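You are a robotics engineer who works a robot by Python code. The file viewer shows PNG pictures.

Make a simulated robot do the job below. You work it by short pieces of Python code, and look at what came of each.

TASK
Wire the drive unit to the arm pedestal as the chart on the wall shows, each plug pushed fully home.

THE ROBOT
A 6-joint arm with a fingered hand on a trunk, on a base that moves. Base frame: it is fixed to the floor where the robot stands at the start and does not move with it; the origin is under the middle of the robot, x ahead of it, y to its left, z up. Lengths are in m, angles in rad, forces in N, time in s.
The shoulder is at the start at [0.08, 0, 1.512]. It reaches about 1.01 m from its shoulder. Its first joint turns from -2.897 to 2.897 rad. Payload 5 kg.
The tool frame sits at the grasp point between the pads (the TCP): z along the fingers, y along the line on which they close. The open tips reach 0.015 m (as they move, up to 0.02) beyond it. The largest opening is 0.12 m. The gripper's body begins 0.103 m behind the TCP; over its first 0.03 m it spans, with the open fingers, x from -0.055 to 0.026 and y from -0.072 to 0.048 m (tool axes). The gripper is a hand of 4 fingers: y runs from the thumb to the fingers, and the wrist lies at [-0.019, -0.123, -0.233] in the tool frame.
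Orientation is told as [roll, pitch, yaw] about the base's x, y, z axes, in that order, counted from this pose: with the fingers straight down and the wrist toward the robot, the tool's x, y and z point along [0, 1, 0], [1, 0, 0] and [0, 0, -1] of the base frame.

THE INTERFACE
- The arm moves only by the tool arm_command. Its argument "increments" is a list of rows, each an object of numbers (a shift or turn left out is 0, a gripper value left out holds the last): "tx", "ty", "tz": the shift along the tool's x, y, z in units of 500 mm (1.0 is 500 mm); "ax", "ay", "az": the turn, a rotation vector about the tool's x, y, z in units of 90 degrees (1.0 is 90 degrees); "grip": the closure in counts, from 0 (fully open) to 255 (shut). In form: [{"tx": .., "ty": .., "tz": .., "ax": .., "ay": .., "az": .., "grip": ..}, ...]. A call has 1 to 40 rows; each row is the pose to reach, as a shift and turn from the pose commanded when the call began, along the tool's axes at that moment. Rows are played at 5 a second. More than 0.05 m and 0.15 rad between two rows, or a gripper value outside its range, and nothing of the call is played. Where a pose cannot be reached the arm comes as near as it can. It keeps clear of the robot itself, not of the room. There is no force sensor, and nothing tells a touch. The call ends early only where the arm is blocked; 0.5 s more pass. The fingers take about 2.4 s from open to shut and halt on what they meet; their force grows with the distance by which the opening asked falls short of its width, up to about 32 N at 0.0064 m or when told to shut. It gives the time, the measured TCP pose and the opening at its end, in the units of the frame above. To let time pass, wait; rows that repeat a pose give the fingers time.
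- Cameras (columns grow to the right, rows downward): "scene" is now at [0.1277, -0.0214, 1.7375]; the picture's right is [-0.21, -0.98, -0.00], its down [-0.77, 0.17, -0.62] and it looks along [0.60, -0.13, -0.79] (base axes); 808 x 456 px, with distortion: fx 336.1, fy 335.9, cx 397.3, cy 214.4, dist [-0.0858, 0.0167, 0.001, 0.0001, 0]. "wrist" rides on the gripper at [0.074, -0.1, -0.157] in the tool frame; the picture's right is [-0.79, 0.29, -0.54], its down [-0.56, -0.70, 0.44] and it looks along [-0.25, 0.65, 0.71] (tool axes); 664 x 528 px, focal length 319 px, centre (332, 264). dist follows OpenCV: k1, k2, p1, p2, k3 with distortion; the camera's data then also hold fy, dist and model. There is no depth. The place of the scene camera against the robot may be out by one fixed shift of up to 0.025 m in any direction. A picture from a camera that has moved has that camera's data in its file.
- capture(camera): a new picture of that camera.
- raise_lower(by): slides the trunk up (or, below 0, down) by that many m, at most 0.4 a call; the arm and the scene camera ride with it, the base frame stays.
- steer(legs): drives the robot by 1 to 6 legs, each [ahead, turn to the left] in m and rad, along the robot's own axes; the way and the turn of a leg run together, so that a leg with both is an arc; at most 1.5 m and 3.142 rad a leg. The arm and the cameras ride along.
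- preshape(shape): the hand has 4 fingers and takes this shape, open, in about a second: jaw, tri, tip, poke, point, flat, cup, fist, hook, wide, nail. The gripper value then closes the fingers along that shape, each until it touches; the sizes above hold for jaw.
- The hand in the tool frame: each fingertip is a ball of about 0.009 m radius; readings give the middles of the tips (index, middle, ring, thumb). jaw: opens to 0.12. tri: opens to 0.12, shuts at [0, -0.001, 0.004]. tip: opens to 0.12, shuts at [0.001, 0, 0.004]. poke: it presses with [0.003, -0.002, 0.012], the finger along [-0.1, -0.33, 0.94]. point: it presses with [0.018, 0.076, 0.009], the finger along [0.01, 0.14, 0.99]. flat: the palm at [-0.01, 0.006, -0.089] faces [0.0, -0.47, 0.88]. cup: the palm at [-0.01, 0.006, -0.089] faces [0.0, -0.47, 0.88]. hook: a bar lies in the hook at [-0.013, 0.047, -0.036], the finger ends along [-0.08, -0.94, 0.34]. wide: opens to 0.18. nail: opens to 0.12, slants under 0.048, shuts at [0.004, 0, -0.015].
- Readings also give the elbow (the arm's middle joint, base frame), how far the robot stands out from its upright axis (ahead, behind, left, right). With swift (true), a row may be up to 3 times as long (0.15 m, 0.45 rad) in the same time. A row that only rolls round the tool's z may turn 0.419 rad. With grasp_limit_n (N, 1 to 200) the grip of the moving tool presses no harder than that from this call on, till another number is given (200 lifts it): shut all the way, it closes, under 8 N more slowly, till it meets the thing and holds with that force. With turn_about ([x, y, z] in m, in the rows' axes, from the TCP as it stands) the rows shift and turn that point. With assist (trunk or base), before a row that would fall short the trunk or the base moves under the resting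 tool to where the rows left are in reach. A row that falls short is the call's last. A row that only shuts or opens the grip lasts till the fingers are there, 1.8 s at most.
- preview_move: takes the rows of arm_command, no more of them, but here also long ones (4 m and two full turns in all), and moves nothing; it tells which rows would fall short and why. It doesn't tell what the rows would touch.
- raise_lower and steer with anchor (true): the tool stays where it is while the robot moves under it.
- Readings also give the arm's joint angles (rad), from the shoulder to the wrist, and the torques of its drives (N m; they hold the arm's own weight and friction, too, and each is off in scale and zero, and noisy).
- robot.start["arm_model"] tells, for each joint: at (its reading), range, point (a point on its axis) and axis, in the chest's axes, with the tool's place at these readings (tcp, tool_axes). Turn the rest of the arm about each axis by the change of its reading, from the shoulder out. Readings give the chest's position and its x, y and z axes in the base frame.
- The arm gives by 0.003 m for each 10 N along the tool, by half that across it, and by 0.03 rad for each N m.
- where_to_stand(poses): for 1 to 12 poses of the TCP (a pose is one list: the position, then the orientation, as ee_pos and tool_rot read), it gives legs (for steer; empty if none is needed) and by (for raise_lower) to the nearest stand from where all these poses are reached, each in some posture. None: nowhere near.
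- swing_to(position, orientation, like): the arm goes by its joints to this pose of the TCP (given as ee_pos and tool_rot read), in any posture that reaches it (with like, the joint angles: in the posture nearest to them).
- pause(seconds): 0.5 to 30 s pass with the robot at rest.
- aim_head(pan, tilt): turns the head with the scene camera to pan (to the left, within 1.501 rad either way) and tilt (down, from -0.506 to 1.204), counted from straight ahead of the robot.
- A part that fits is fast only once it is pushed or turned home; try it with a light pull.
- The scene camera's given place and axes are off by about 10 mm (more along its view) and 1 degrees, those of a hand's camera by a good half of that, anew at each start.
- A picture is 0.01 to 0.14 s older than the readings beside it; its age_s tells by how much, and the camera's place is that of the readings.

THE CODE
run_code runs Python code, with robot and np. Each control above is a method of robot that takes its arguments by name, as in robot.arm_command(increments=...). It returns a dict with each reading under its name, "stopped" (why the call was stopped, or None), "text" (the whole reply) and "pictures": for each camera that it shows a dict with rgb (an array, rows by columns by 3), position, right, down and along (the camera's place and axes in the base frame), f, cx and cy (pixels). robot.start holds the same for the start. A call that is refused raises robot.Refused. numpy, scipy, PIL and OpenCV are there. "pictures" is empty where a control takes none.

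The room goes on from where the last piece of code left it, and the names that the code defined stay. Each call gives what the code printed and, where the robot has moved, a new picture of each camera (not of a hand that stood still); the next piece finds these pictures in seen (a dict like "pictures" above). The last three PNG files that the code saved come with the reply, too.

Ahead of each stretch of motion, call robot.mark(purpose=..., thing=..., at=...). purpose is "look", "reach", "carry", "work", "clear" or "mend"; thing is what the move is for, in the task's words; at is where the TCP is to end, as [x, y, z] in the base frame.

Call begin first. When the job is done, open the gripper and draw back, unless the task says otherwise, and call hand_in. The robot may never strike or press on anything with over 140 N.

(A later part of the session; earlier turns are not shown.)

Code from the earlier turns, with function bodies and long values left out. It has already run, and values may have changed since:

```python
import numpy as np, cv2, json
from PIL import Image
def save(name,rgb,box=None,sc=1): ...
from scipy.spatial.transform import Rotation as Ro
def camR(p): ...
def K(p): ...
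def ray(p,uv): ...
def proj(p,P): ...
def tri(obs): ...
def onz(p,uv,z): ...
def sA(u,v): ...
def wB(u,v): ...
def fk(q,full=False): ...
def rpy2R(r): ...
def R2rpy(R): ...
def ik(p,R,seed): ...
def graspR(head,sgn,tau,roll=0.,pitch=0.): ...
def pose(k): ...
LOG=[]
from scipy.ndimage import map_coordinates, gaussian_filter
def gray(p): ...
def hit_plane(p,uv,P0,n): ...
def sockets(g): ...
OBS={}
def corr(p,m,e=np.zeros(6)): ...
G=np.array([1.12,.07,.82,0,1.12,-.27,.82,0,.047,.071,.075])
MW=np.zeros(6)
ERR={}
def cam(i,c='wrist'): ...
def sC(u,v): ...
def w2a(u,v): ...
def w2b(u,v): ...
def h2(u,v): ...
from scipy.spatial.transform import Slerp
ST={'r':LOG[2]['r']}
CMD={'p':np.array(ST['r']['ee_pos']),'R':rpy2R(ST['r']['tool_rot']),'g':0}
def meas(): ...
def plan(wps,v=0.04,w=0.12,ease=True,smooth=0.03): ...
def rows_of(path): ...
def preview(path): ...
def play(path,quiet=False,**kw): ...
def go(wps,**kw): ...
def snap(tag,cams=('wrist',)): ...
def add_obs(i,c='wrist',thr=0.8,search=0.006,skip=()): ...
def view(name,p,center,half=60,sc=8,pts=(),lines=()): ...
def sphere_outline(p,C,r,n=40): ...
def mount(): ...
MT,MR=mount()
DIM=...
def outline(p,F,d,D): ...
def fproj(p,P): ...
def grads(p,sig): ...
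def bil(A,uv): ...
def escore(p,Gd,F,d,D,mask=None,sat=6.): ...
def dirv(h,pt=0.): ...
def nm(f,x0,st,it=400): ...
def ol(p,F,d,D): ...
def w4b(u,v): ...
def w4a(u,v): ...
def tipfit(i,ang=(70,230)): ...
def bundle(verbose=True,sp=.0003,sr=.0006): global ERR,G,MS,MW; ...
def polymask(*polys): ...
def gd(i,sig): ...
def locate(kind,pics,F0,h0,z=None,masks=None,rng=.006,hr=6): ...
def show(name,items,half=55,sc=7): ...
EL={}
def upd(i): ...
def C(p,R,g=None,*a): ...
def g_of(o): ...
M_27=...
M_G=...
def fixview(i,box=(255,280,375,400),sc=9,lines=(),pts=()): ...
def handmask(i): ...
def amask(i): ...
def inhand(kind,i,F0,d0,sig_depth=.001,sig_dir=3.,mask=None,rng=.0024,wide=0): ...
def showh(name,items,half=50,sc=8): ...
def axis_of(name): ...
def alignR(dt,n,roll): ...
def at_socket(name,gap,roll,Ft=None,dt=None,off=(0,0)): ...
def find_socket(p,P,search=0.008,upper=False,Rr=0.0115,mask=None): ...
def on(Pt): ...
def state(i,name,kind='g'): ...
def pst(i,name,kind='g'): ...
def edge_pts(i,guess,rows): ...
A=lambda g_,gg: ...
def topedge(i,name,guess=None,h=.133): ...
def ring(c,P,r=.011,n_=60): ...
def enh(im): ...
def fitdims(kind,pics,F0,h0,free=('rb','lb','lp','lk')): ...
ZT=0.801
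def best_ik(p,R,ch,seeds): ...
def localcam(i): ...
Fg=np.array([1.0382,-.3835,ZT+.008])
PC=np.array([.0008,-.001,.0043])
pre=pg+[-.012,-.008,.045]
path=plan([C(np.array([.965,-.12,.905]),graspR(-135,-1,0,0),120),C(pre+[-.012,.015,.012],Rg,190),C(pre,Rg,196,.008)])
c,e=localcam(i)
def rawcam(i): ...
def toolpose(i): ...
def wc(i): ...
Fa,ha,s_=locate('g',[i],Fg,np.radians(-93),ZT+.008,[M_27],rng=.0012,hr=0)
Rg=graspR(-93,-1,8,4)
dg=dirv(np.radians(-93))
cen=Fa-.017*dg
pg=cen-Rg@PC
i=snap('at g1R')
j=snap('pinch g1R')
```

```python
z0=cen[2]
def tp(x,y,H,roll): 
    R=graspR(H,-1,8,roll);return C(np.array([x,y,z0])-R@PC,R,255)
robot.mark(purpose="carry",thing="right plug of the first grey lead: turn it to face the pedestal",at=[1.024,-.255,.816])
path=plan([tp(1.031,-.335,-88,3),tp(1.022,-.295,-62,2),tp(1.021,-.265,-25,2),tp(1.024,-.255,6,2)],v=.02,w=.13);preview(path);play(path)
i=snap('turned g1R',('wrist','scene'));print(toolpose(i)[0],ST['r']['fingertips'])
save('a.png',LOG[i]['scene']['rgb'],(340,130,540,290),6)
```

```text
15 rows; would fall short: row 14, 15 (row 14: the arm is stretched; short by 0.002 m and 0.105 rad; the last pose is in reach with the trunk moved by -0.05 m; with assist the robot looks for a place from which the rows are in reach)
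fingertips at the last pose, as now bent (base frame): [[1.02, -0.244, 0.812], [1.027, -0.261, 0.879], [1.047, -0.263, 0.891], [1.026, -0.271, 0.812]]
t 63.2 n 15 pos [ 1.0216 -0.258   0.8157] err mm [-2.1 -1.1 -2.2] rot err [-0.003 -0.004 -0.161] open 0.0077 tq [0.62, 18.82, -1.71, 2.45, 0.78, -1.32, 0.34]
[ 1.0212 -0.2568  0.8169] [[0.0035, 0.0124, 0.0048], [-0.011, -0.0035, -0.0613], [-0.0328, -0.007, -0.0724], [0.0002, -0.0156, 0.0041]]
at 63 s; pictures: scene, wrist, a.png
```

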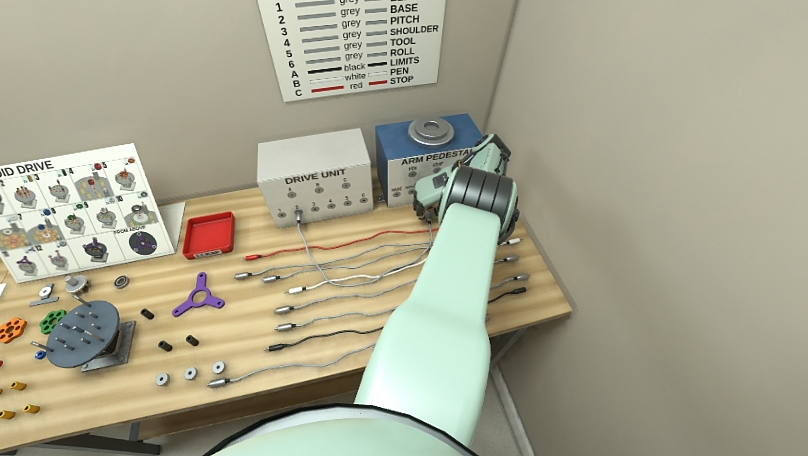

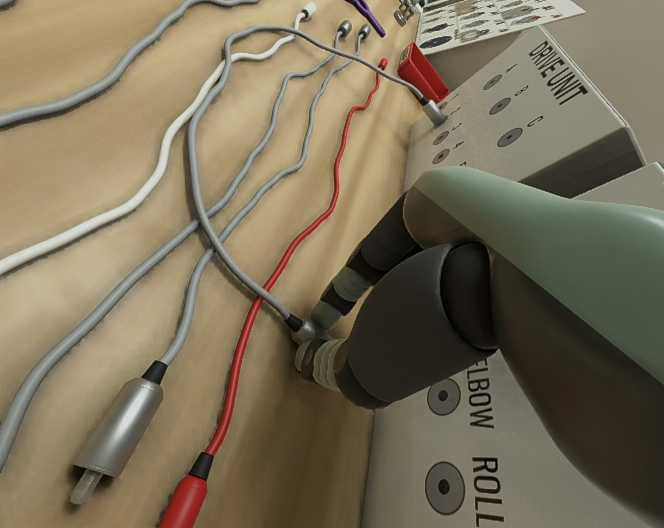

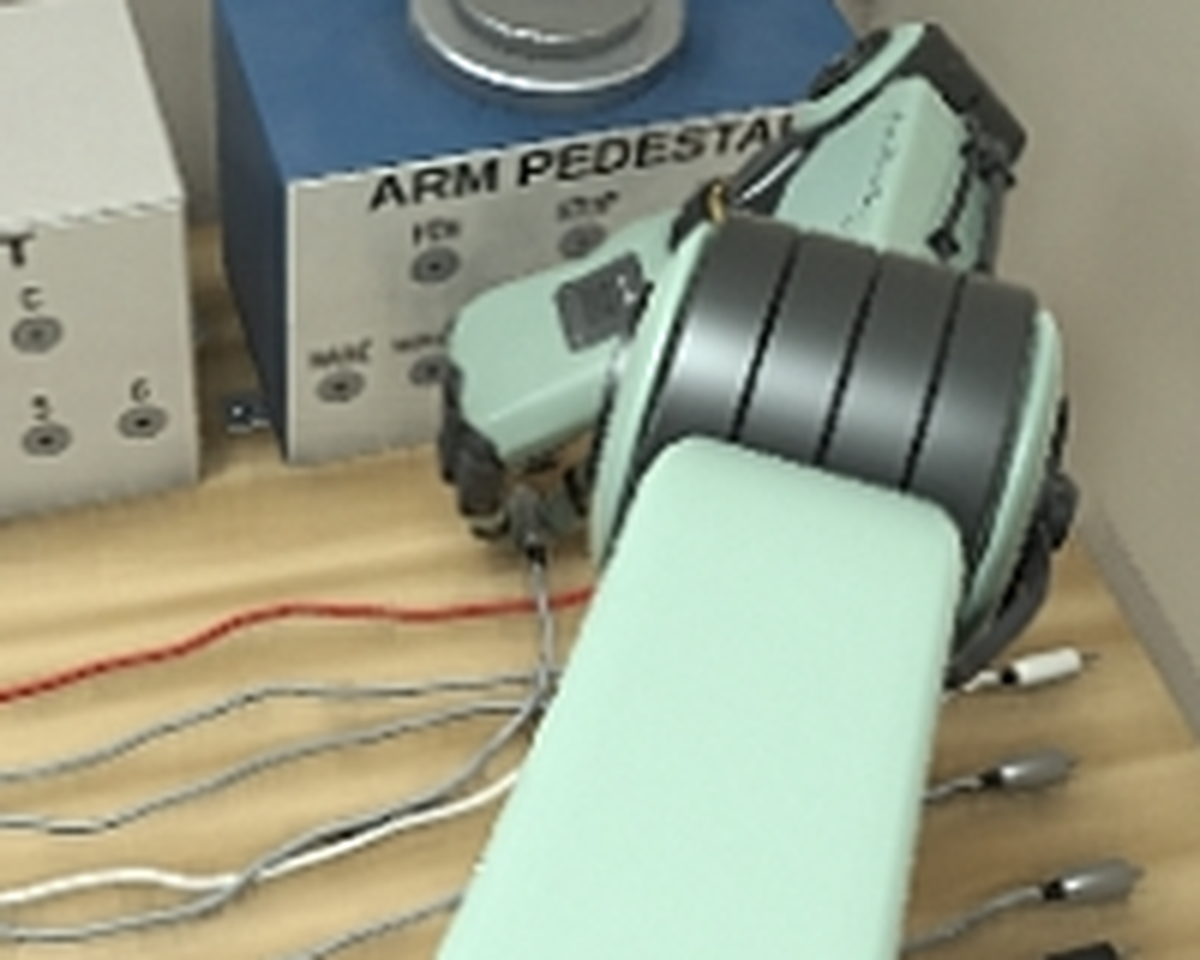

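```python
print(ST['text'])
def ref_pose():
    """the pose that the controller counts rows from, read off preview_move"""
    import re
    def tips(row):
        t=robot.preview_move(increments=[row])['text'];return np.array(json.loads(re.search(r'\[\[.*\]\]',t).group(0)))
    T0=tips({'tx':0});Tx=tips({'tx':2.0});Ty=tips({'ty':2.0})
    ex=(Tx-T0).mean(0);ey=(Ty-T0).mean(0);R=np.array([ex,ey,np.cross(ex,ey)]).T;U,_,Vt=np.linalg.svd(R);R=U@Vt
    return (T0-np.array(ST['r']['fingertips'])@R.T).mean(0),R
pr,Rr_=ref_pose();print(pr-CMD['p'],Ro.from_matrix(Rr_@CMD['R'].T).as_rotvec())
p,R=toolpose(i);print(pr-p,Ro.from_matrix(Rr_@R.T).as_rotvec())
```

```text
t: 63.2
ee_pos: [1.0216, -0.258, 0.8157]
tool_rot: [-0.146, -0.028, 1.515]
opening: 0.0077
shape: tip
fingertips: [[0.0035, 0.0124, 0.0048], [-0.011, -0.0035, -0.0613], [-0.0328, -0.007, -0.0724], [0.0002, -0.0156, 0.0041]]
joint angles: [0.593, 1.161, 0.0, 0.077, 0.641, -1.522, -2.278]
joint torques: [0.62, 18.82, -1.71, 2.45, 0.78, -1.32, 0.34]
elbow: [0.7406, -0.2168, 1.1956]
out of reach, approached as far as the arm can: row 14 (row 14: the arm is stretched; short by 0.002 m and 0.105 rad)
joints allow a turn about the tool's z of: [0.0, 0.0]
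trunk travel left (down, up): [-0.601, 0.239]
robot x, y, heading: [0.3426, -0.0005, 0.005]
stands out: [0.728, 0.296, 0.338, 0.457]
chest position: [0.3389, 0.0005, 1.322]
chest axes: [[1.0, 0.0049, 0.0002], [-0.0049, 1.0, 0.0001], [-0.0002, -0.0001, 1.0]]
head pan, tilt: [-0.215, 0.906]
[-0.0025 -0.0004 -0.0005] [-0.0005  0.0006 -0.1591]
[ 0.     -0.0005  0.0004] [0.0015 0.0067 0.0043]
at 63 s; pictures: scene, wrist
```

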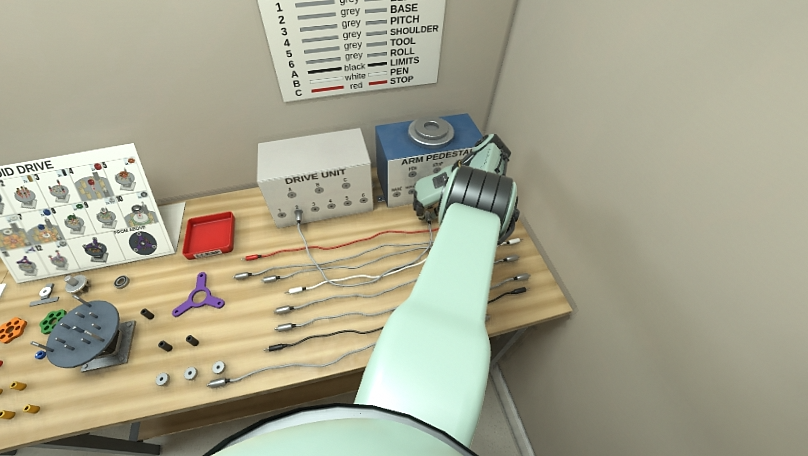

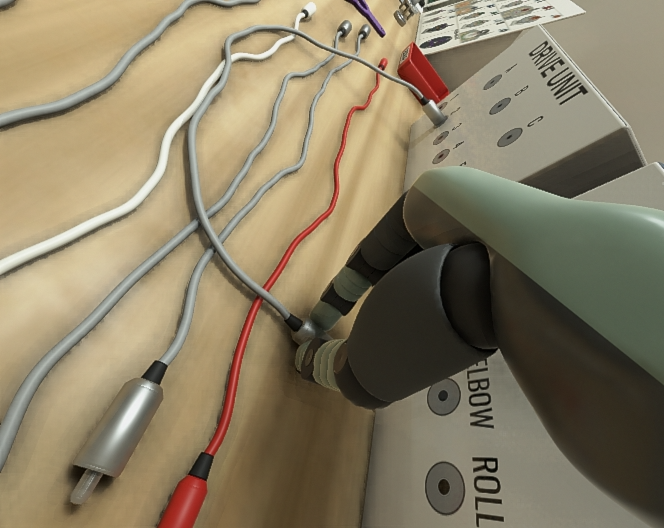

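```python
CMD['p'],CMD['R']=pr,Rr_;LOG[i]['cmd']=dict(CMD)
_play=play
def play(path,check=True,**kw):
    if check:
        t=robot.preview_move(increments=rows_of(path[:40]))['text']
        if 'every row is in reach' not in t: raise RuntimeError(t)
    return _play(path,**kw)
print(add_obs(i,thr=.88,skip=('2',)),add_obs(i-2,thr=.88),add_obs(i-3,thr=.88))
OBS[(30,'wrist')].pop('2',None)
LM={}
bundle(sp=.0008,sr=.001)
for k in ERR:
    if k[1]=='wrist':print(k,ERR[k]*1e3)
MT_old=MT;print(mount()[0]-MT)
upd(i)
Fa,ha,s_=locate('g',[i],np.array([1.038,-.259,.809]),np.radians(-3),ZT+.008,[M_G],rng=.0036,hr=6);print(Fa,np.degrees(ha),s_)
show('a.png',[(i,'g',Fa,dirv(ha))],55,8)
```

```text
{'3': 0.92, '4': 0.9, 'A': 0.94, 'B': 0.94, 'C': 0.97, 'ROLL': 0.94} {'SHOULDER': 0.95, 'ELBOW': 0.94, 'ROLL': 0.93, 'STOP': 0.92} {'BASE': 0.96, 'SHOULDER': 0.97, 'ELBOW': 0.97, 'ROLL': 0.97, 'PITCH': 0.91, 'STOP': 0.96}
G [ 1.0828  0.0273  0.8553  0.019   1.0889 -0.2925  0.8552  0.0191  0.045   0.07    0.07  ] 
sd [0.0006 0.0004 0.0015 0.0014 0.0006 0.0004 0.0015 0.0016 0.     0.0001 0.0001] 
MW [ 0.0051  0.001   0.0022  0.0067  0.0068 -0.0073] [0.0008 0.0006 0.0012 0.0009 0.0008 0.0011] 
MS [ 0.0064 -0.0075 -0.0106  0.0116  0.0256  0.006 ] [0.0016 0.0019 0.0015 0.0018 0.0016 0.0013] rms 0.3483259357872995
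(0, 'wrist') [-0.207  -0.0756 -0.3302  0.3333 -0.2422 -0.2919]
(1, 'wrist') [-0.3513  0.7243 -1.4812  2.3445  0.2437 -0.6857]
(2, 'wrist') [-0.4801  0.3642 -0.0231 -0.133  -0.4173  0.2035]
(3, 'wrist') [-0.052   0.9296  0.2056 -0.314  -0.0472  0.3126]
(17, 'wrist') [-0.0961 -0.65   -0.0699 -0.4635 -0.5772 -0.2999]
(30, 'wrist') [ 0.1047  0.0248 -0.0634  0.6106  0.6356 -0.3244]
(31, 'wrist') [-0.1947  0.6321 -0.4821 -0.0503 -0.1531  0.5288]
(32, 'wrist') [ 1.0477 -1.6812  0.2805  0.0517  0.843  -0.4461]
(34, 'wrist') [ 0.1535  0.0916  0.6497 -0.0196  0.0894  0.2463]
[ 0.0002  0.     -0.    ]
[ 1.038  -0.2607  0.809 ] -6.806063150630868 27.798542641027332
at 63 s; pictures: a.png
```

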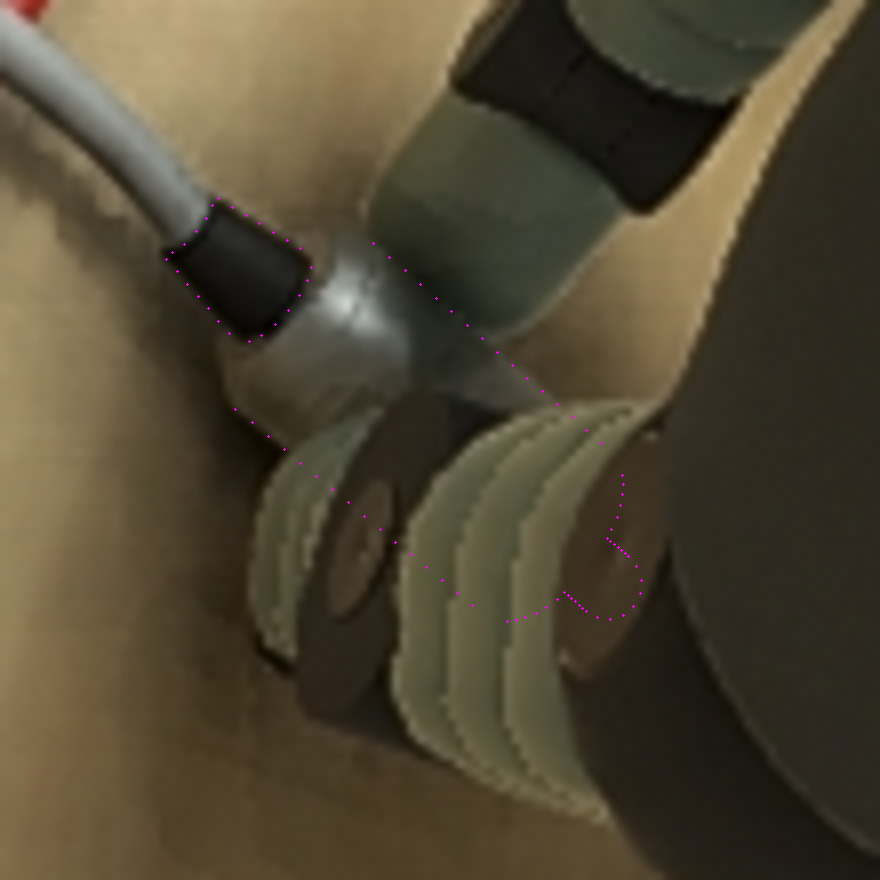

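```python
ZT=0.8003
PN=np.array([.0035,-.0005,-.016])
robot.mark(purpose="clear",thing="right plug of the first grey lead",at=[1.0,-.25,.875])
p0,R0_=CMD['p'].copy(),CMD['R'].copy()
Rz=lambda a:Ro.from_rotvec([0,0,np.radians(a)]).as_matrix()
play([(p0+[0,0,.001],R0_,202),(p0+[0,0,.012],R0_,202),(p0+[-.004,0,.028],Rz(-3)@R0_,198),(p0+[-.014,.002,.046],Rz(-10)@R0_,190),(p0+[-.024,.004,.058],Rz(-18)@R0_,180)])
r=robot.preshape(shape="nail");CMD['g']=0
Rg=graspR(-5,1,12,0);cen=Fa-.022*dirv(ha);cen[2]=ZT+.0115;pg=cen-Rg@PN
robot.mark(purpose="reach",thing="right plug of the first grey lead",at=[float(v) for v in pg])
pre=pg+[-.012,.006,.042]
path=plan([C(np.array([.975,-.25,.872]),graspR(90,1,4,0),150),C(pre+[-.012,.002,.01],graspR(10,1,12,0),198),C(pre,Rg,200,.006)],w=.135);play(path)
i=snap('pre g1R a');upd(i);print(toolpose(i)[0]-pre,ST['r']['fingertips'],add_obs(i,thr=.86,skip=('2',)))
localcam(i);upd(i)
Fb,hb,s_=locate('g',[i],Fa,ha,ZT+.008,[amask(i)],rng=.0048,hr=12);print(Fb,np.degrees(hb),s_)
show('a.png',[(i,'g',Fb,dirv(hb))],70,8)
```

```text
t 64.9 n 5 pos [ 0.9983 -0.253   0.8764] err mm [1.1 0.3 1.1] rot err [-0.001  0.003  0.004] open 0.0301 tq [0.8, 18.01, -1.95, 4.28, 1.54, -0.23, 0.22]
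t 70.9 n 22 pos [ 1.0041 -0.2537  0.8374] err mm [0.2 0.9 0.2] rot err [-0.001 -0.002  0.002] open 0.0269 tq [0.72, 13.93, -1.35, 5.79, -1.25, 0.99, 0.2]
[-0.0001 -0.0011  0.0005] [[0.0038, 0.0222, -0.0143], [-0.012, -0.0043, -0.0558], [-0.0331, -0.0084, -0.0649], [0.0036, -0.0228, -0.0169]] {'BASE': 0.9, 'SHOULDER': 0.89, 'ELBOW': 0.89, 'ROLL': 0.88, 'PITCH': 0.88, 'PEN': 0.9, 'STOP': 0.91, 'LIMITS': 0.9}
[ 1.0378 -0.2625  0.8083] -13.39351147718109 28.5869242734746
at 71 s; pictures: scene, wrist, a.png
```

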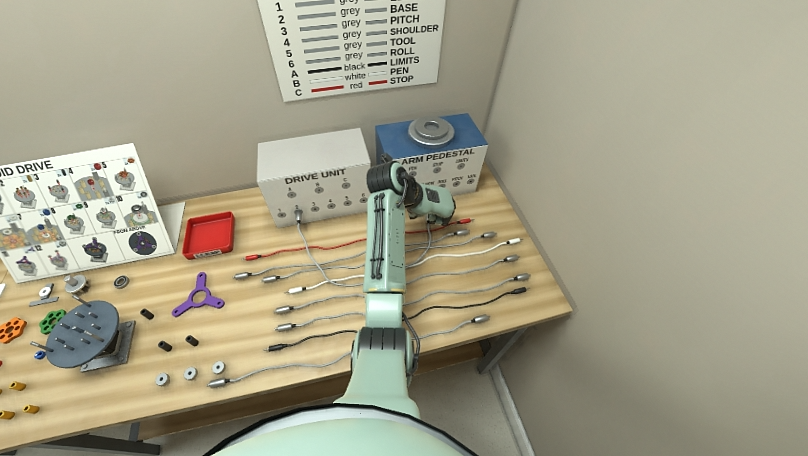

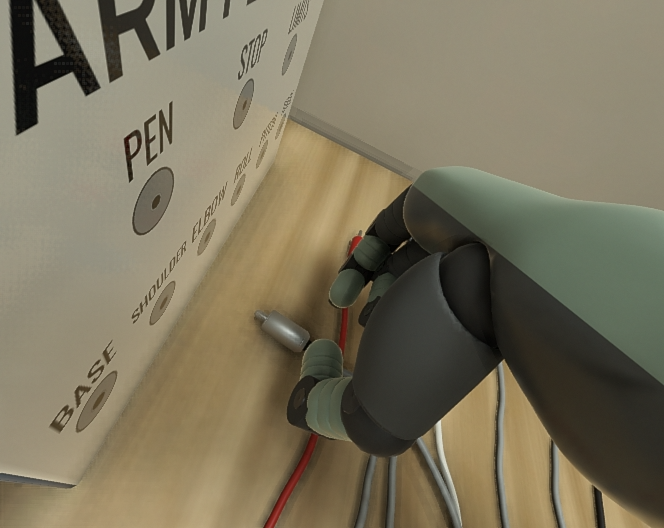

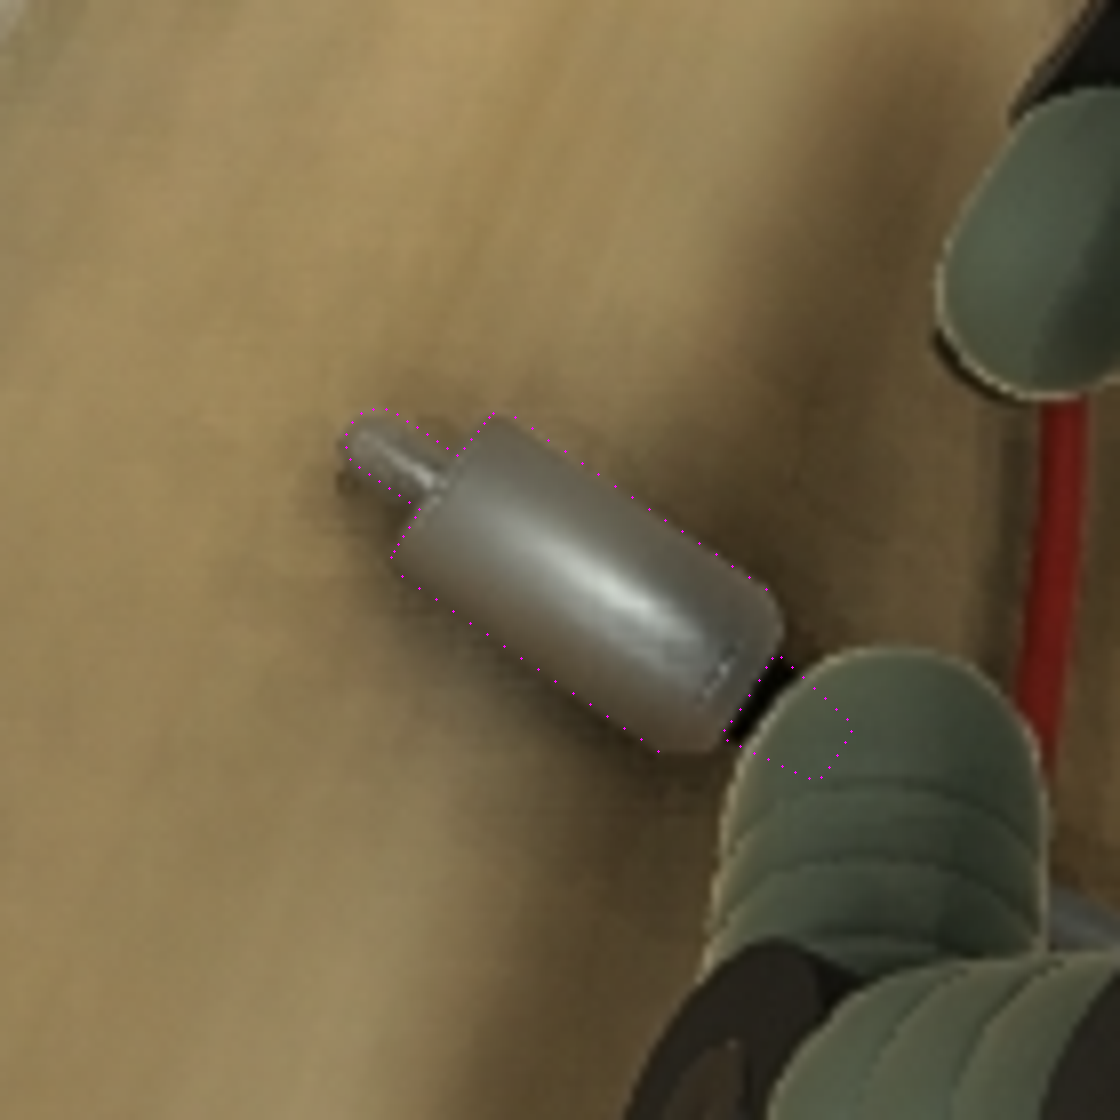

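```python
ZP={'g':-.0094,'c':-.0075}
def inhand2(kind,i,tau,s0=.022,y0=-.001,yaw0=0.,srng=.005,sz=.0004,sp=1.,z0=None):
    D=DIM[kind];p,R=toolpose(i);c=wc(i);m=amask(i);z0=ZP[kind] if z0 is None else z0
    def pose(x):
        t=np.radians(tau)+x[4];d=np.array([np.cos(t)*np.cos(x[2]),np.sin(x[2]),np.sin(t)*np.cos(x[2])]);return np.array([.004,x[1],z0+x[3]])+x[0]*d,d
    def f(x,sig=.75):
        F,d=pose(x);return -escore(c,gd(i,sig),p+R@F,R@d,D,m)+0.5*(x[3]/sz)**2+0.5*(x[4]/np.radians(sp))**2
    cand=sorted([(f(np.array([a,b,t,0,0]),1.),a,b,t) for a in s0+np.arange(-srng,srng+1e-6,.0008) for b in y0+np.arange(-.0021,.0022,.0007) for t in yaw0+np.arange(-.2,.201,.05)])[:5]
    x,s_=max((nm(f,list(cn[1:])+[0,0],[.0004,.0004,.02,.0003,.01],600) for cn in cand),key=lambda t:t[1])
    F,d=pose(x);print('in hand: s %.1f y %.1f yaw %.1f dz %.1f dpitch %.1f score %.1f'%(x[0]*1e3,x[1]*1e3,np.degrees(x[2]),x[3]*1e3,np.degrees(x[4]),s_));return F,d
def grasp_pose(F,h,H,tau=12,s=.022,roll=0,zc=.0115):
    R=graspR(H,1,tau,roll);cen=np.array(F)-s*dirv(h);cen[2]=ZT+zc;return cen-R@PN,R
def descend(pg,Rg,g=206):
    p,_=toolpose(len(LOG)-1);h0=p[2]-pg[2];off=p-pg;Rs=Slerp([0,1],Ro.from_matrix([EL['R']@CMD['R'],Rg]));rows=[]
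    n=max(2,int(np.ceil((h0-.02)/.014)),int(np.ceil(Ro.from_matrix((EL['R']@CMD['R']).T@Rg).magnitude()/.1)))
    for k in range(1,n+1):
        u=k/n;rows.append(C(pg+[off[0]*(1-u),off[1]*(1-u),h0+(.02-h0)*u],Rs(u).as_matrix(),CMD['g']+(g-CMD['g'])*u))
    return rows+[C(pg+[0,0,dz],Rg,g) for dz in (.012,.006,.002,0)]
def close_lift(back=(0,0)):
    p0,R0_=CMD['p'].copy(),CMD['R'].copy()
    play([(p0,R0_,255)],grasp_limit_n=5)
    ic=snap('closed')
    play([(p0+[back[0]*u,back[1]*u,dz],R0_,255) for dz,u in ((.006,0),(.014,.1),(.022,.5),(.030,1))])
    return ic,snap('lifted')
pg,Rg=grasp_pose(Fb,hb,-2)
play(descend(pg,Rg));i=snap('down');print('press',(toolpose(i)[0]-pg)*1e3,ST['r']['fingertips'])
ic,il=close_lift((-.004,0));print((toolpose(ic)[0]-pg)*1e3,ST['r']['fingertips'])
FH,dH=inhand2('g',il,12)
showh('a.png',[(ic,'g',FH,dH),(il,'g',FH,dH)])
```

```text
t 72.5 n 6 pos [ 1.016  -0.2598  0.7944] err mm [ 0.  -0.7 -0.9] rot err [-0.002 -0.001 -0.003] open 0.0236 tq [0.27, 14.64, -2.73, 5.32, -1.32, 0.74, 0.22]
press [-0.5154 -0.3875 -1.052 ] [[0.0041, 0.0209, -0.0144], [-0.011, -0.004, -0.0565], [-0.0331, -0.0084, -0.0649], [0.0029, -0.021, -0.0174]]
t 73.8 n 1 pos [ 1.0157 -0.2597  0.7944] err mm [-0.3 -0.6 -0.9] rot err [-0.002 -0.001 -0.003] open 0.0117 tq [0.31, 14.94, -2.3, 6.03, -1.22, 0.83, 0.22]
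t 74.9 n 4 pos [ 1.0126 -0.2578  0.8243] err mm [ 0.6  1.3 -1. ] rot err [-0.002 -0.001 -0.003] open 0.009 tq [0.15, 15.03, -1.62, 5.32, -1.28, 0.86, 0.25]
[-0.7802 -0.2845 -1.0487] [[0.0046, 0.0119, -0.0151], [-0.0112, -0.0032, -0.0668], [-0.0325, -0.0046, -0.076], [0.0027, -0.0164, -0.0165]]
in hand: s 21.4 y -3.4 yaw 3.2 dz 0.1 dpitch 0.6 score 32.0
at 75 s; pictures: scene, wrist, a.png
```

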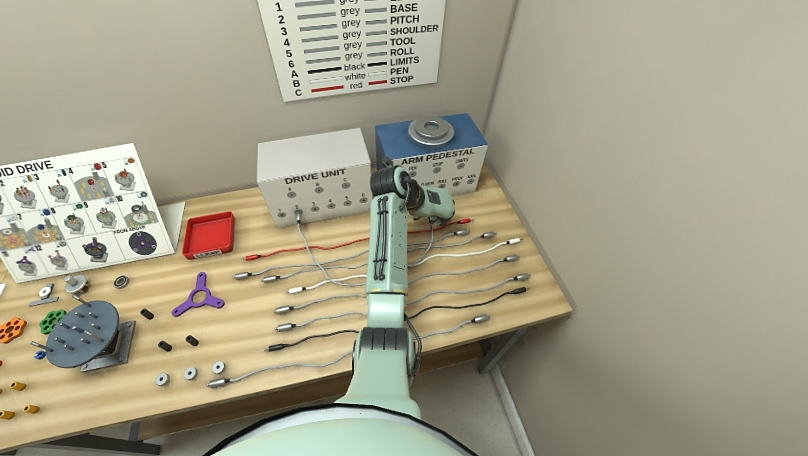

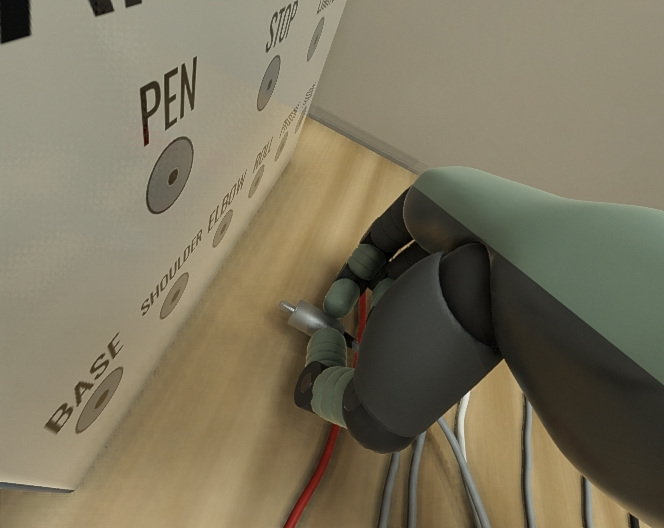

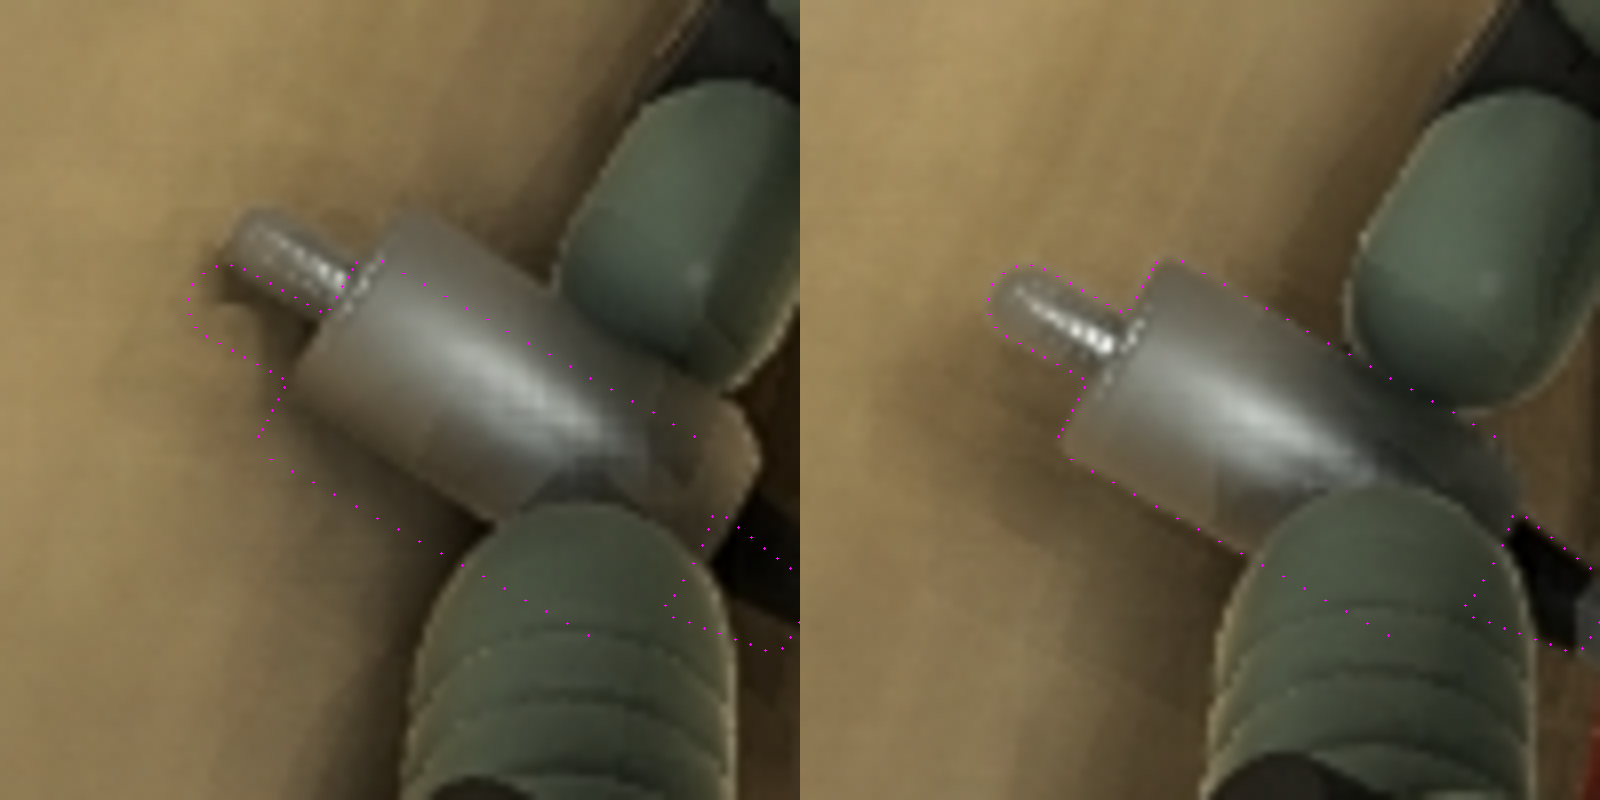

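```python
def carry(name,kind,roll,via=(),gap=.034,limit=200,**kw):
    pe,Re=at_socket(name,gap,roll);p2,_=at_socket(name,gap+.008,roll)
    robot.mark(purpose="carry",thing="plug to socket "+name,at=[float(v) for v in at_socket(name,0,roll)[0]])
    path=plan([C(a,b,255) for a,b in via]+[C(p2,Re,255)],**kw)+[C(.5*(p2+pe),Re,255),C(pe,Re,255)]
    play(path,grasp_limit_n=limit)
    i=snap('pre '+name);print(add_obs(i,thr=.84,skip=DONE));_,e=localcam(i);upd(i);print('local',e*1e3,ST['r']['fingertips'][0],ST['r']['fingertips'][3])
    return i
DONE=['2'];upd(il)
i=carry('BASE','g',12)
for sp in (1,10):
    F,d=inhand2('g',i,12,sp=sp)
def rimdots(i,F,d,kind='g'):
    """offset of the bright front rim along the axis, for the side facing the camera"""
    p,R=toolpose(i);c=wc(i);Fw=p+R@F;dw=R@d;v=Fw-c['position'];v/=np.linalg.norm(v);n=np.cross(dw,v);n/=np.linalg.norm(n);m=np.cross(dw,n)
    if m@v>0:m=-m
    g=gray(LOG[i]['wrist']);ss=np.arange(-.004,.003,.0001);th=np.linspace(-.55,.55,23);r=DIM[kind]['rb']-.0003
    prof=[]
    for s_ in ss:
        uv=fproj(c,Fw+s_*dw+r*(np.outer(np.sin(th),n)+np.outer(np.cos(th),m)));prof.append(map_coordinates(g,[uv[:,1],uv[:,0]],order=3).mean())
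    prof=np.array(prof);k=np.argmax(prof-gaussian_filter(prof,8));return round(ss[k]*1e3,1),round(float(dw@v),3)
Fc,dc=inhand2('g',ic,12,z0=-.0135,sp=.1);print('closed',rimdots(ic,Fc,dc))
for a,tau in ((15,15),(17,15),(18,15),(24,15),(il,12),(i,12)):
    F,d=inhand2('g',a,tau,s0=.0165 if a<19 else .021,sp=.1);print(a,rimdots(a,F,d))
showh('a.png',[(ic,'g',Fc,dc),(i,'g',F,d)])
```

```text
t 76.1 n 4 pos [ 1.0315 -0.1799  0.8459] err mm [ 1.6  3.9 -0.1] rot err [-0.002 -0.001  0.002] open 0.0044 tq [0.69, 14.92, -1.75, 5.03, -0.74, 0.95, 0.22]
{'PEN': 0.9, 'STOP': 0.89, 'LIMITS': 0.87}
local [-0.22    1.9757  0.1112 -0.0648  0.1267  0.1219] [0.0057, 0.0109, -0.0143] [0.0026, -0.0151, -0.0161]
in hand: s 21.8 y -2.2 yaw 0.1 dz 0.1 dpitch -0.0 score 31.2
in hand: s 21.9 y -2.2 yaw 1.1 dz 0.1 dpitch 1.7 score 31.6
in hand: s 21.8 y -1.9 yaw 6.4 dz -0.0 dpitch -0.0 score 32.0
closed (np.float64(-0.4), -0.002)
in hand: s 14.8 y -2.3 yaw 3.1 dz -0.1 dpitch 0.0 score 32.4
15 (np.float64(-1.0), -0.02)
in hand: s 15.5 y -1.3 yaw 1.0 dz 0.0 dpitch 0.0 score 29.6
17 (np.float64(-1.1), -0.035)
in hand: s 15.7 y -1.3 yaw 0.5 dz 0.0 dpitch 0.0 score 25.7
18 (np.float64(-1.3), -0.039)
in hand: s 18.7 y -0.6 yaw 0.7 dz 0.0 dpitch 0.0 score 29.2
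24 (np.float64(-1.8), -0.021)
in hand: s 21.4 y -3.4 yaw 2.7 dz 0.1 dpitch -0.0 score 31.5
38 (np.float64(-0.7), -0.034)
in hand: s 21.8 y -2.2 yaw 0.1 dz 0.1 dpitch -0.0 score 31.2
39 (np.float64(-0.4), -0.055)
at 76 s; pictures: scene, wrist, a.png
```

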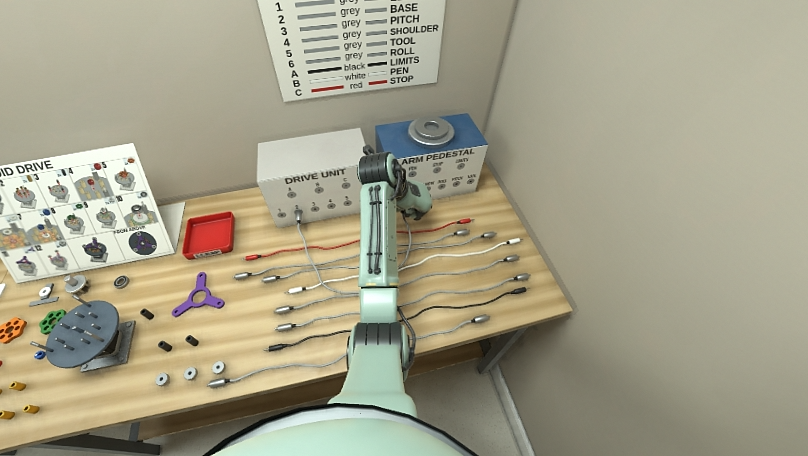

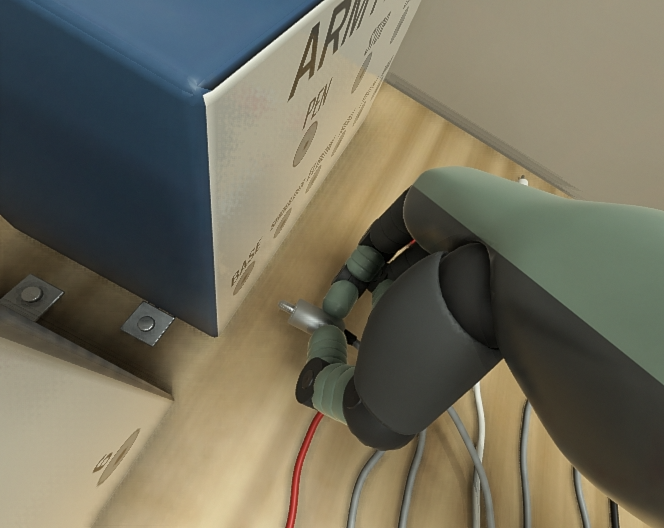

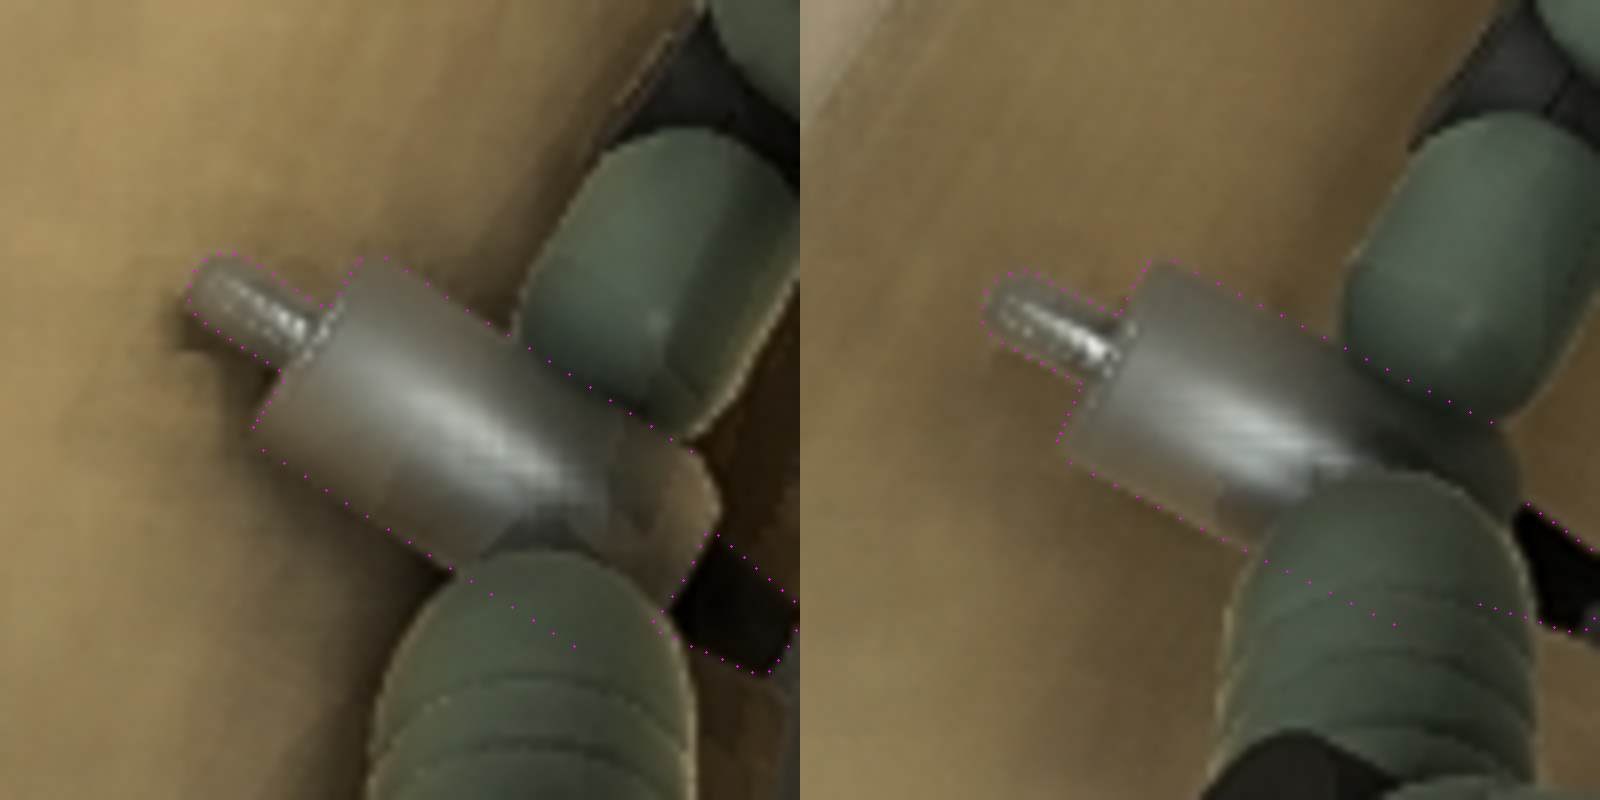

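```python
FH,dH=inhand2('g',i,12);pst(i,'BASE')
def aimview(i,name,kind='g',half=55,sc=8):
    p,R=toolpose(i);c=wc(i);S=sockets(G)[name];F=p+R@FH;d=R@dH;n=axis_of(name)
    hit=F+d*((S-F)@n)/(d@n)
    return view(None,c,fproj(c,(.5*(S+F))[None])[0],half,sc,pts=[fproj(c,hit[None])[0]],lines=[ol(c,F,d,DIM[kind]),ring(c,S,.011,24)])
robot.mark(purpose="work",thing="push the plug into BASE",at=[float(v) for v in at_socket('BASE',0,12)[0]])
play([C(*at_socket('BASE',g_,12),255) for g_ in (.030,.026,.023,.022)])
j=snap('near BASE');print(add_obs(j,thr=.84,skip=DONE));localcam(j);pst(j,'BASE')
Image.fromarray(np.hstack([aimview(i,'BASE'),aimview(j,'BASE')])).save('a.png')
```

```text
in hand: s 21.8 y -2.2 yaw 0.1 dz 0.1 dpitch -0.0 score 31.2
{'gap': 33.0, 'left': 2.7, 'up': -0.3, 'yaw': 3.2, 'pitch': 1.1} chest [0.3392, 0.0008, 1.3216]
t 77.3 n 4 pos [ 1.0411 -0.1843  0.8477] err mm [0.5 0.1 0.7] rot err [-0.     0.     0.004] open 0.0044 tq [0.28, 15.23, -1.82, 4.67, -0.86, 0.9, 0.25]
{}
{'gap': 22.3, 'left': -2.8, 'up': 2.5, 'yaw': 0.1, 'pitch': -0.0} chest [0.3392, 0.0006, 1.3216]
at 77 s; pictures: scene, wrist, a.png
```

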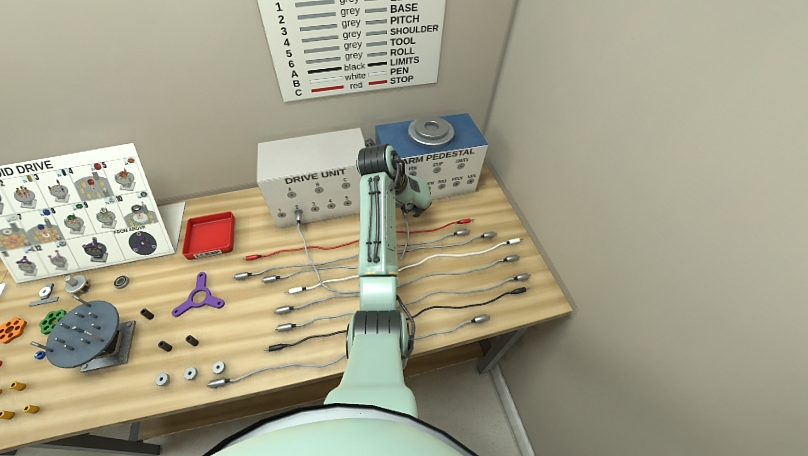

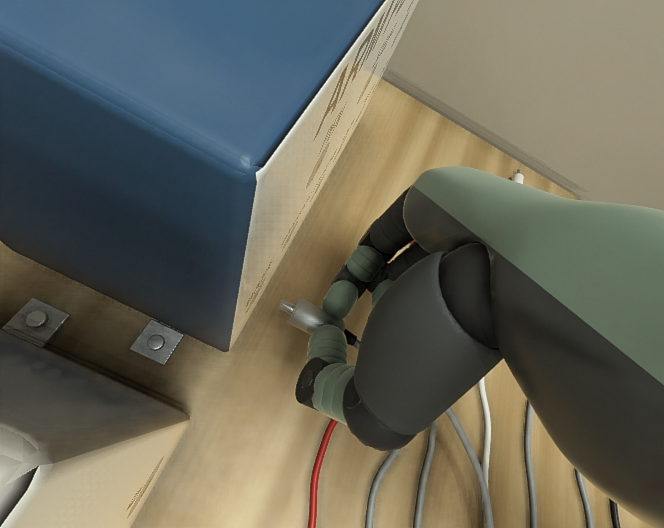

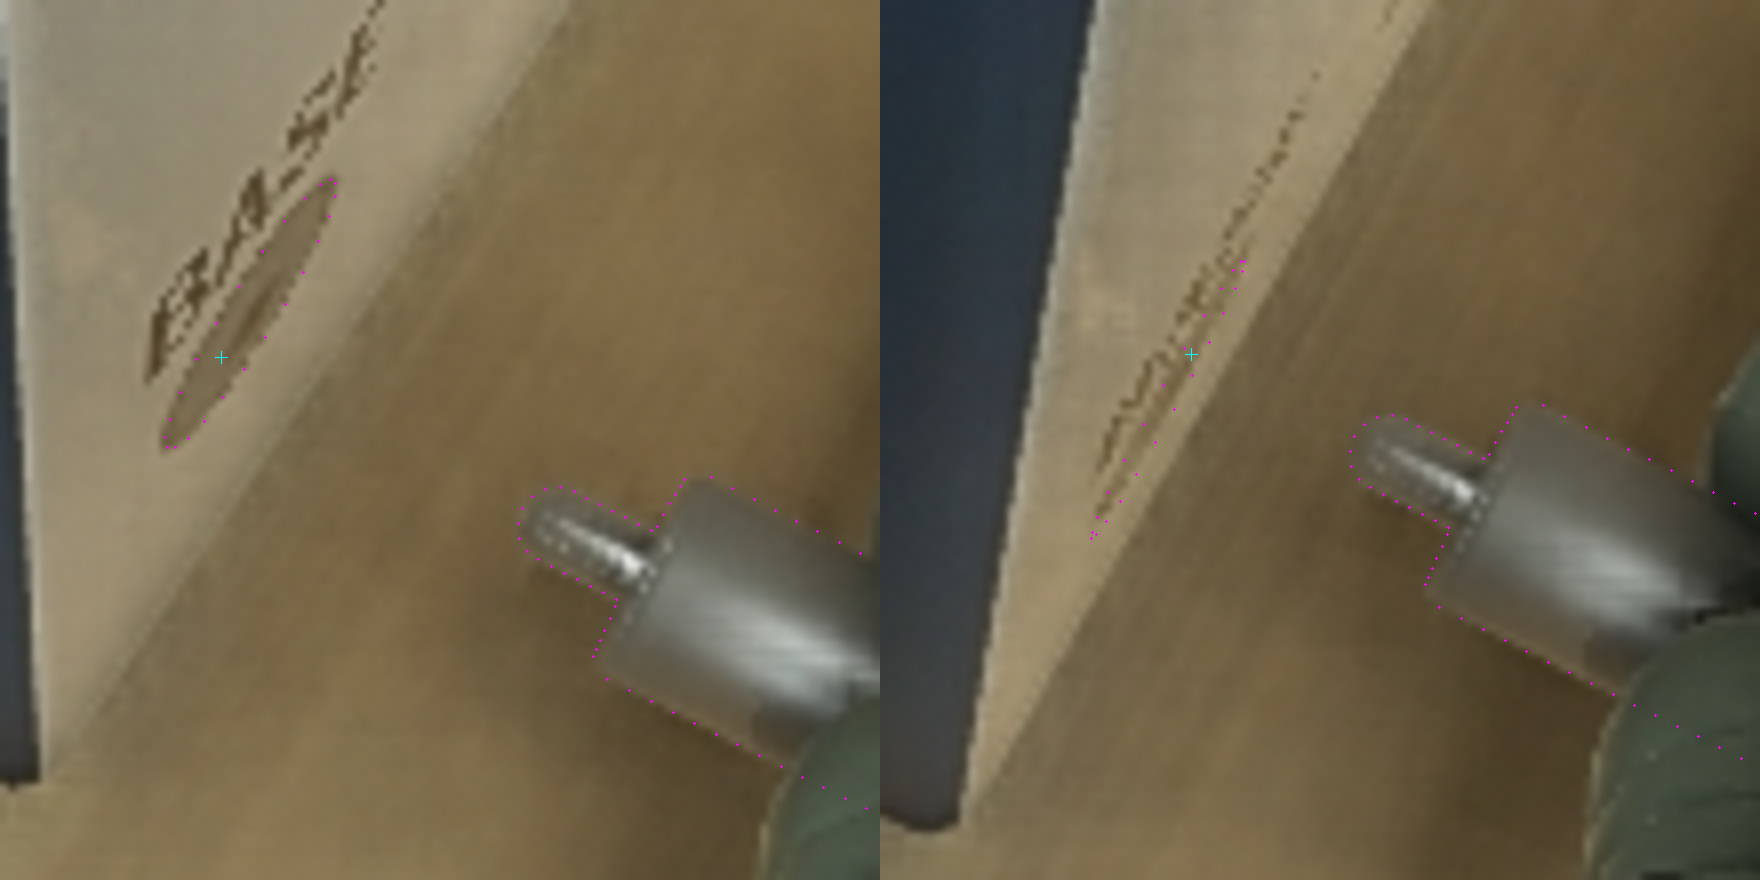

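```python
upd(j);EL['p']=EL['p']+[0,.0009,-.0004]
play([C(*at_socket('BASE',g_,12),255) for g_ in (.019,.016,.0135,.012)])
k=snap('close BASE');pst(k,'BASE')
```

```text
t 78.4 n 4 pos [ 1.0496 -0.1808  0.8445] err mm [-1.3  1.4 -0.4] rot err [ 0.003  0.001 -0.002] open 0.0045 tq [0.19, 15.21, -1.4, 4.77, -1.0, 0.87, 0.32]
{'gap': 13.8, 'left': -0.3, 'up': -1.8, 'yaw': -0.4, 'pitch': -0.1} chest [0.3392, 0.0006, 1.3216]
at 78 s; pictures: scene, wrist
```

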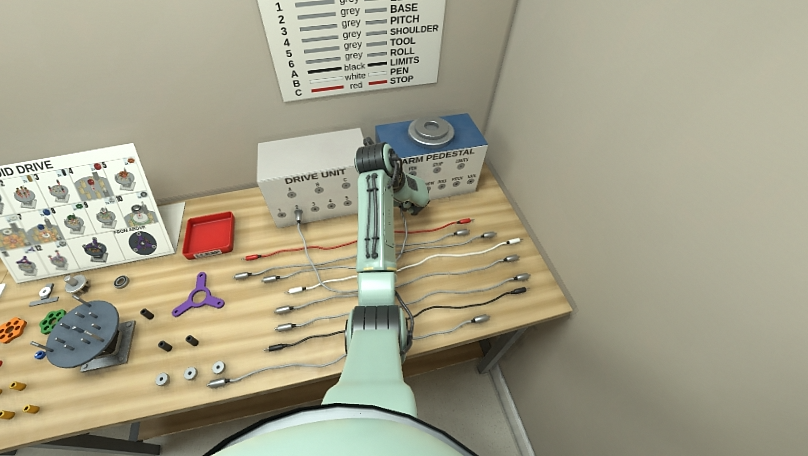

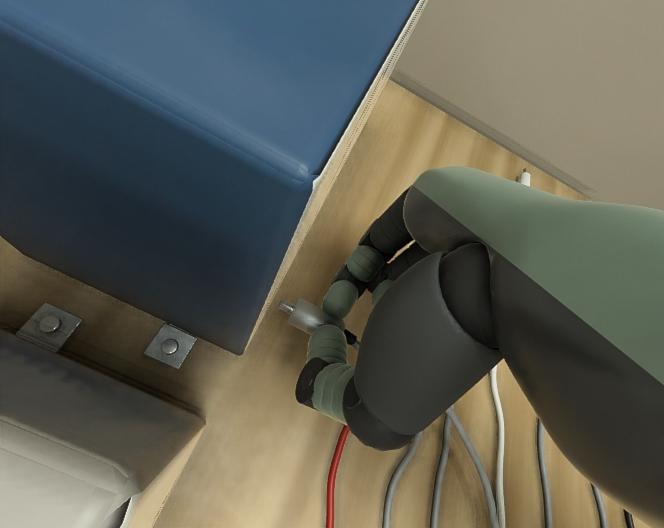

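```python
def blend(i,w=.6):
    p,R=toolpose(i);c=LOG[i]['cmd'];EL['p']=EL['p']+w*(p-c['p']-EL['p'])
def push_rows(name,roll,kind='g',start=.012,deep=-.008,n=9,rad=.0015,ff=(0,.001)):
    lp=DIM[kind]['lp'];rows=[C(*at_socket(name,g_,roll),255) for g_ in np.arange(start-.003,.0029,-.003)]
    for k in range(1,n+1):
        th=2*np.pi*k/4;u=min(1,k/(n-2));r_=rad*min(1,(n-k)/2)
        rows.append(C(*at_socket(name,.002+(deep-.002)*u,roll,off=(ff[0]*u+r_*np.cos(th),ff[1]*u+r_*np.sin(th))),255))
    return rows
def slip(i0,i1,kind='g'):
    """how far the plug's rear has moved back in the hand between two pictures (mm), from the boot"""
    p,R=toolpose(i0);c=wc(i0);D=DIM[kind];u0=fproj(c,(p+R@(FH-D['lb']*dH))[None])[0];u1=fproj(c,(p+R@(FH-(D['lb']+.001)*dH))[None])[0]
    x,y=u0.round().astype(int);A=gray(LOG[i0]['wrist']).astype(np.float32);B=gray(LOG[i1]['wrist']).astype(np.float32)
    T=A[y-13:y+1,x-3:x+8];res=cv2.matchTemplate(B[y-21:y+13,x-9:x+22],T,cv2.TM_CCOEFF_NORMED);a,b=np.unravel_index(res.argmax(),res.shape)
    dlt=np.array([b-6,a-8.]);e=u1-u0;return round(float(dlt@e/(e@e)),1),round(float(res.max()),2)
blend(k,.55)
play(push_rows('BASE',12))
i=snap('push BASE');pst(i,'BASE');print('slip',slip(k,i),ST['r']['fingertips'])
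Image.fromarray(np.hstack([view(None,wc(a),(335,325),50,8) for a in (k,i)])).save('a.png')
```

```text
t 81.0 n 12 pos [ 1.0672 -0.1817  0.8446] err mm [-4.7  0.1 -2.2] rot err [ 0.005  0.002 -0.008] open 0.0049 tq [-1.5, 21.06, -1.87, 6.22, 0.19, 5.64, 0.59]
{'gap': -3.0, 'left': -1.6, 'up': 0.6, 'yaw': -0.6, 'pitch': -0.2} chest [0.3377, 0.0003, 1.3213]
slip (2.4, 0.89) [[0.0057, 0.0109, -0.0143], [-0.0113, -0.0028, -0.0704], [-0.0329, -0.0053, -0.0778], [0.0006, -0.0144, -0.0176]]
at 81 s; pictures: scene, wrist, a.png
```

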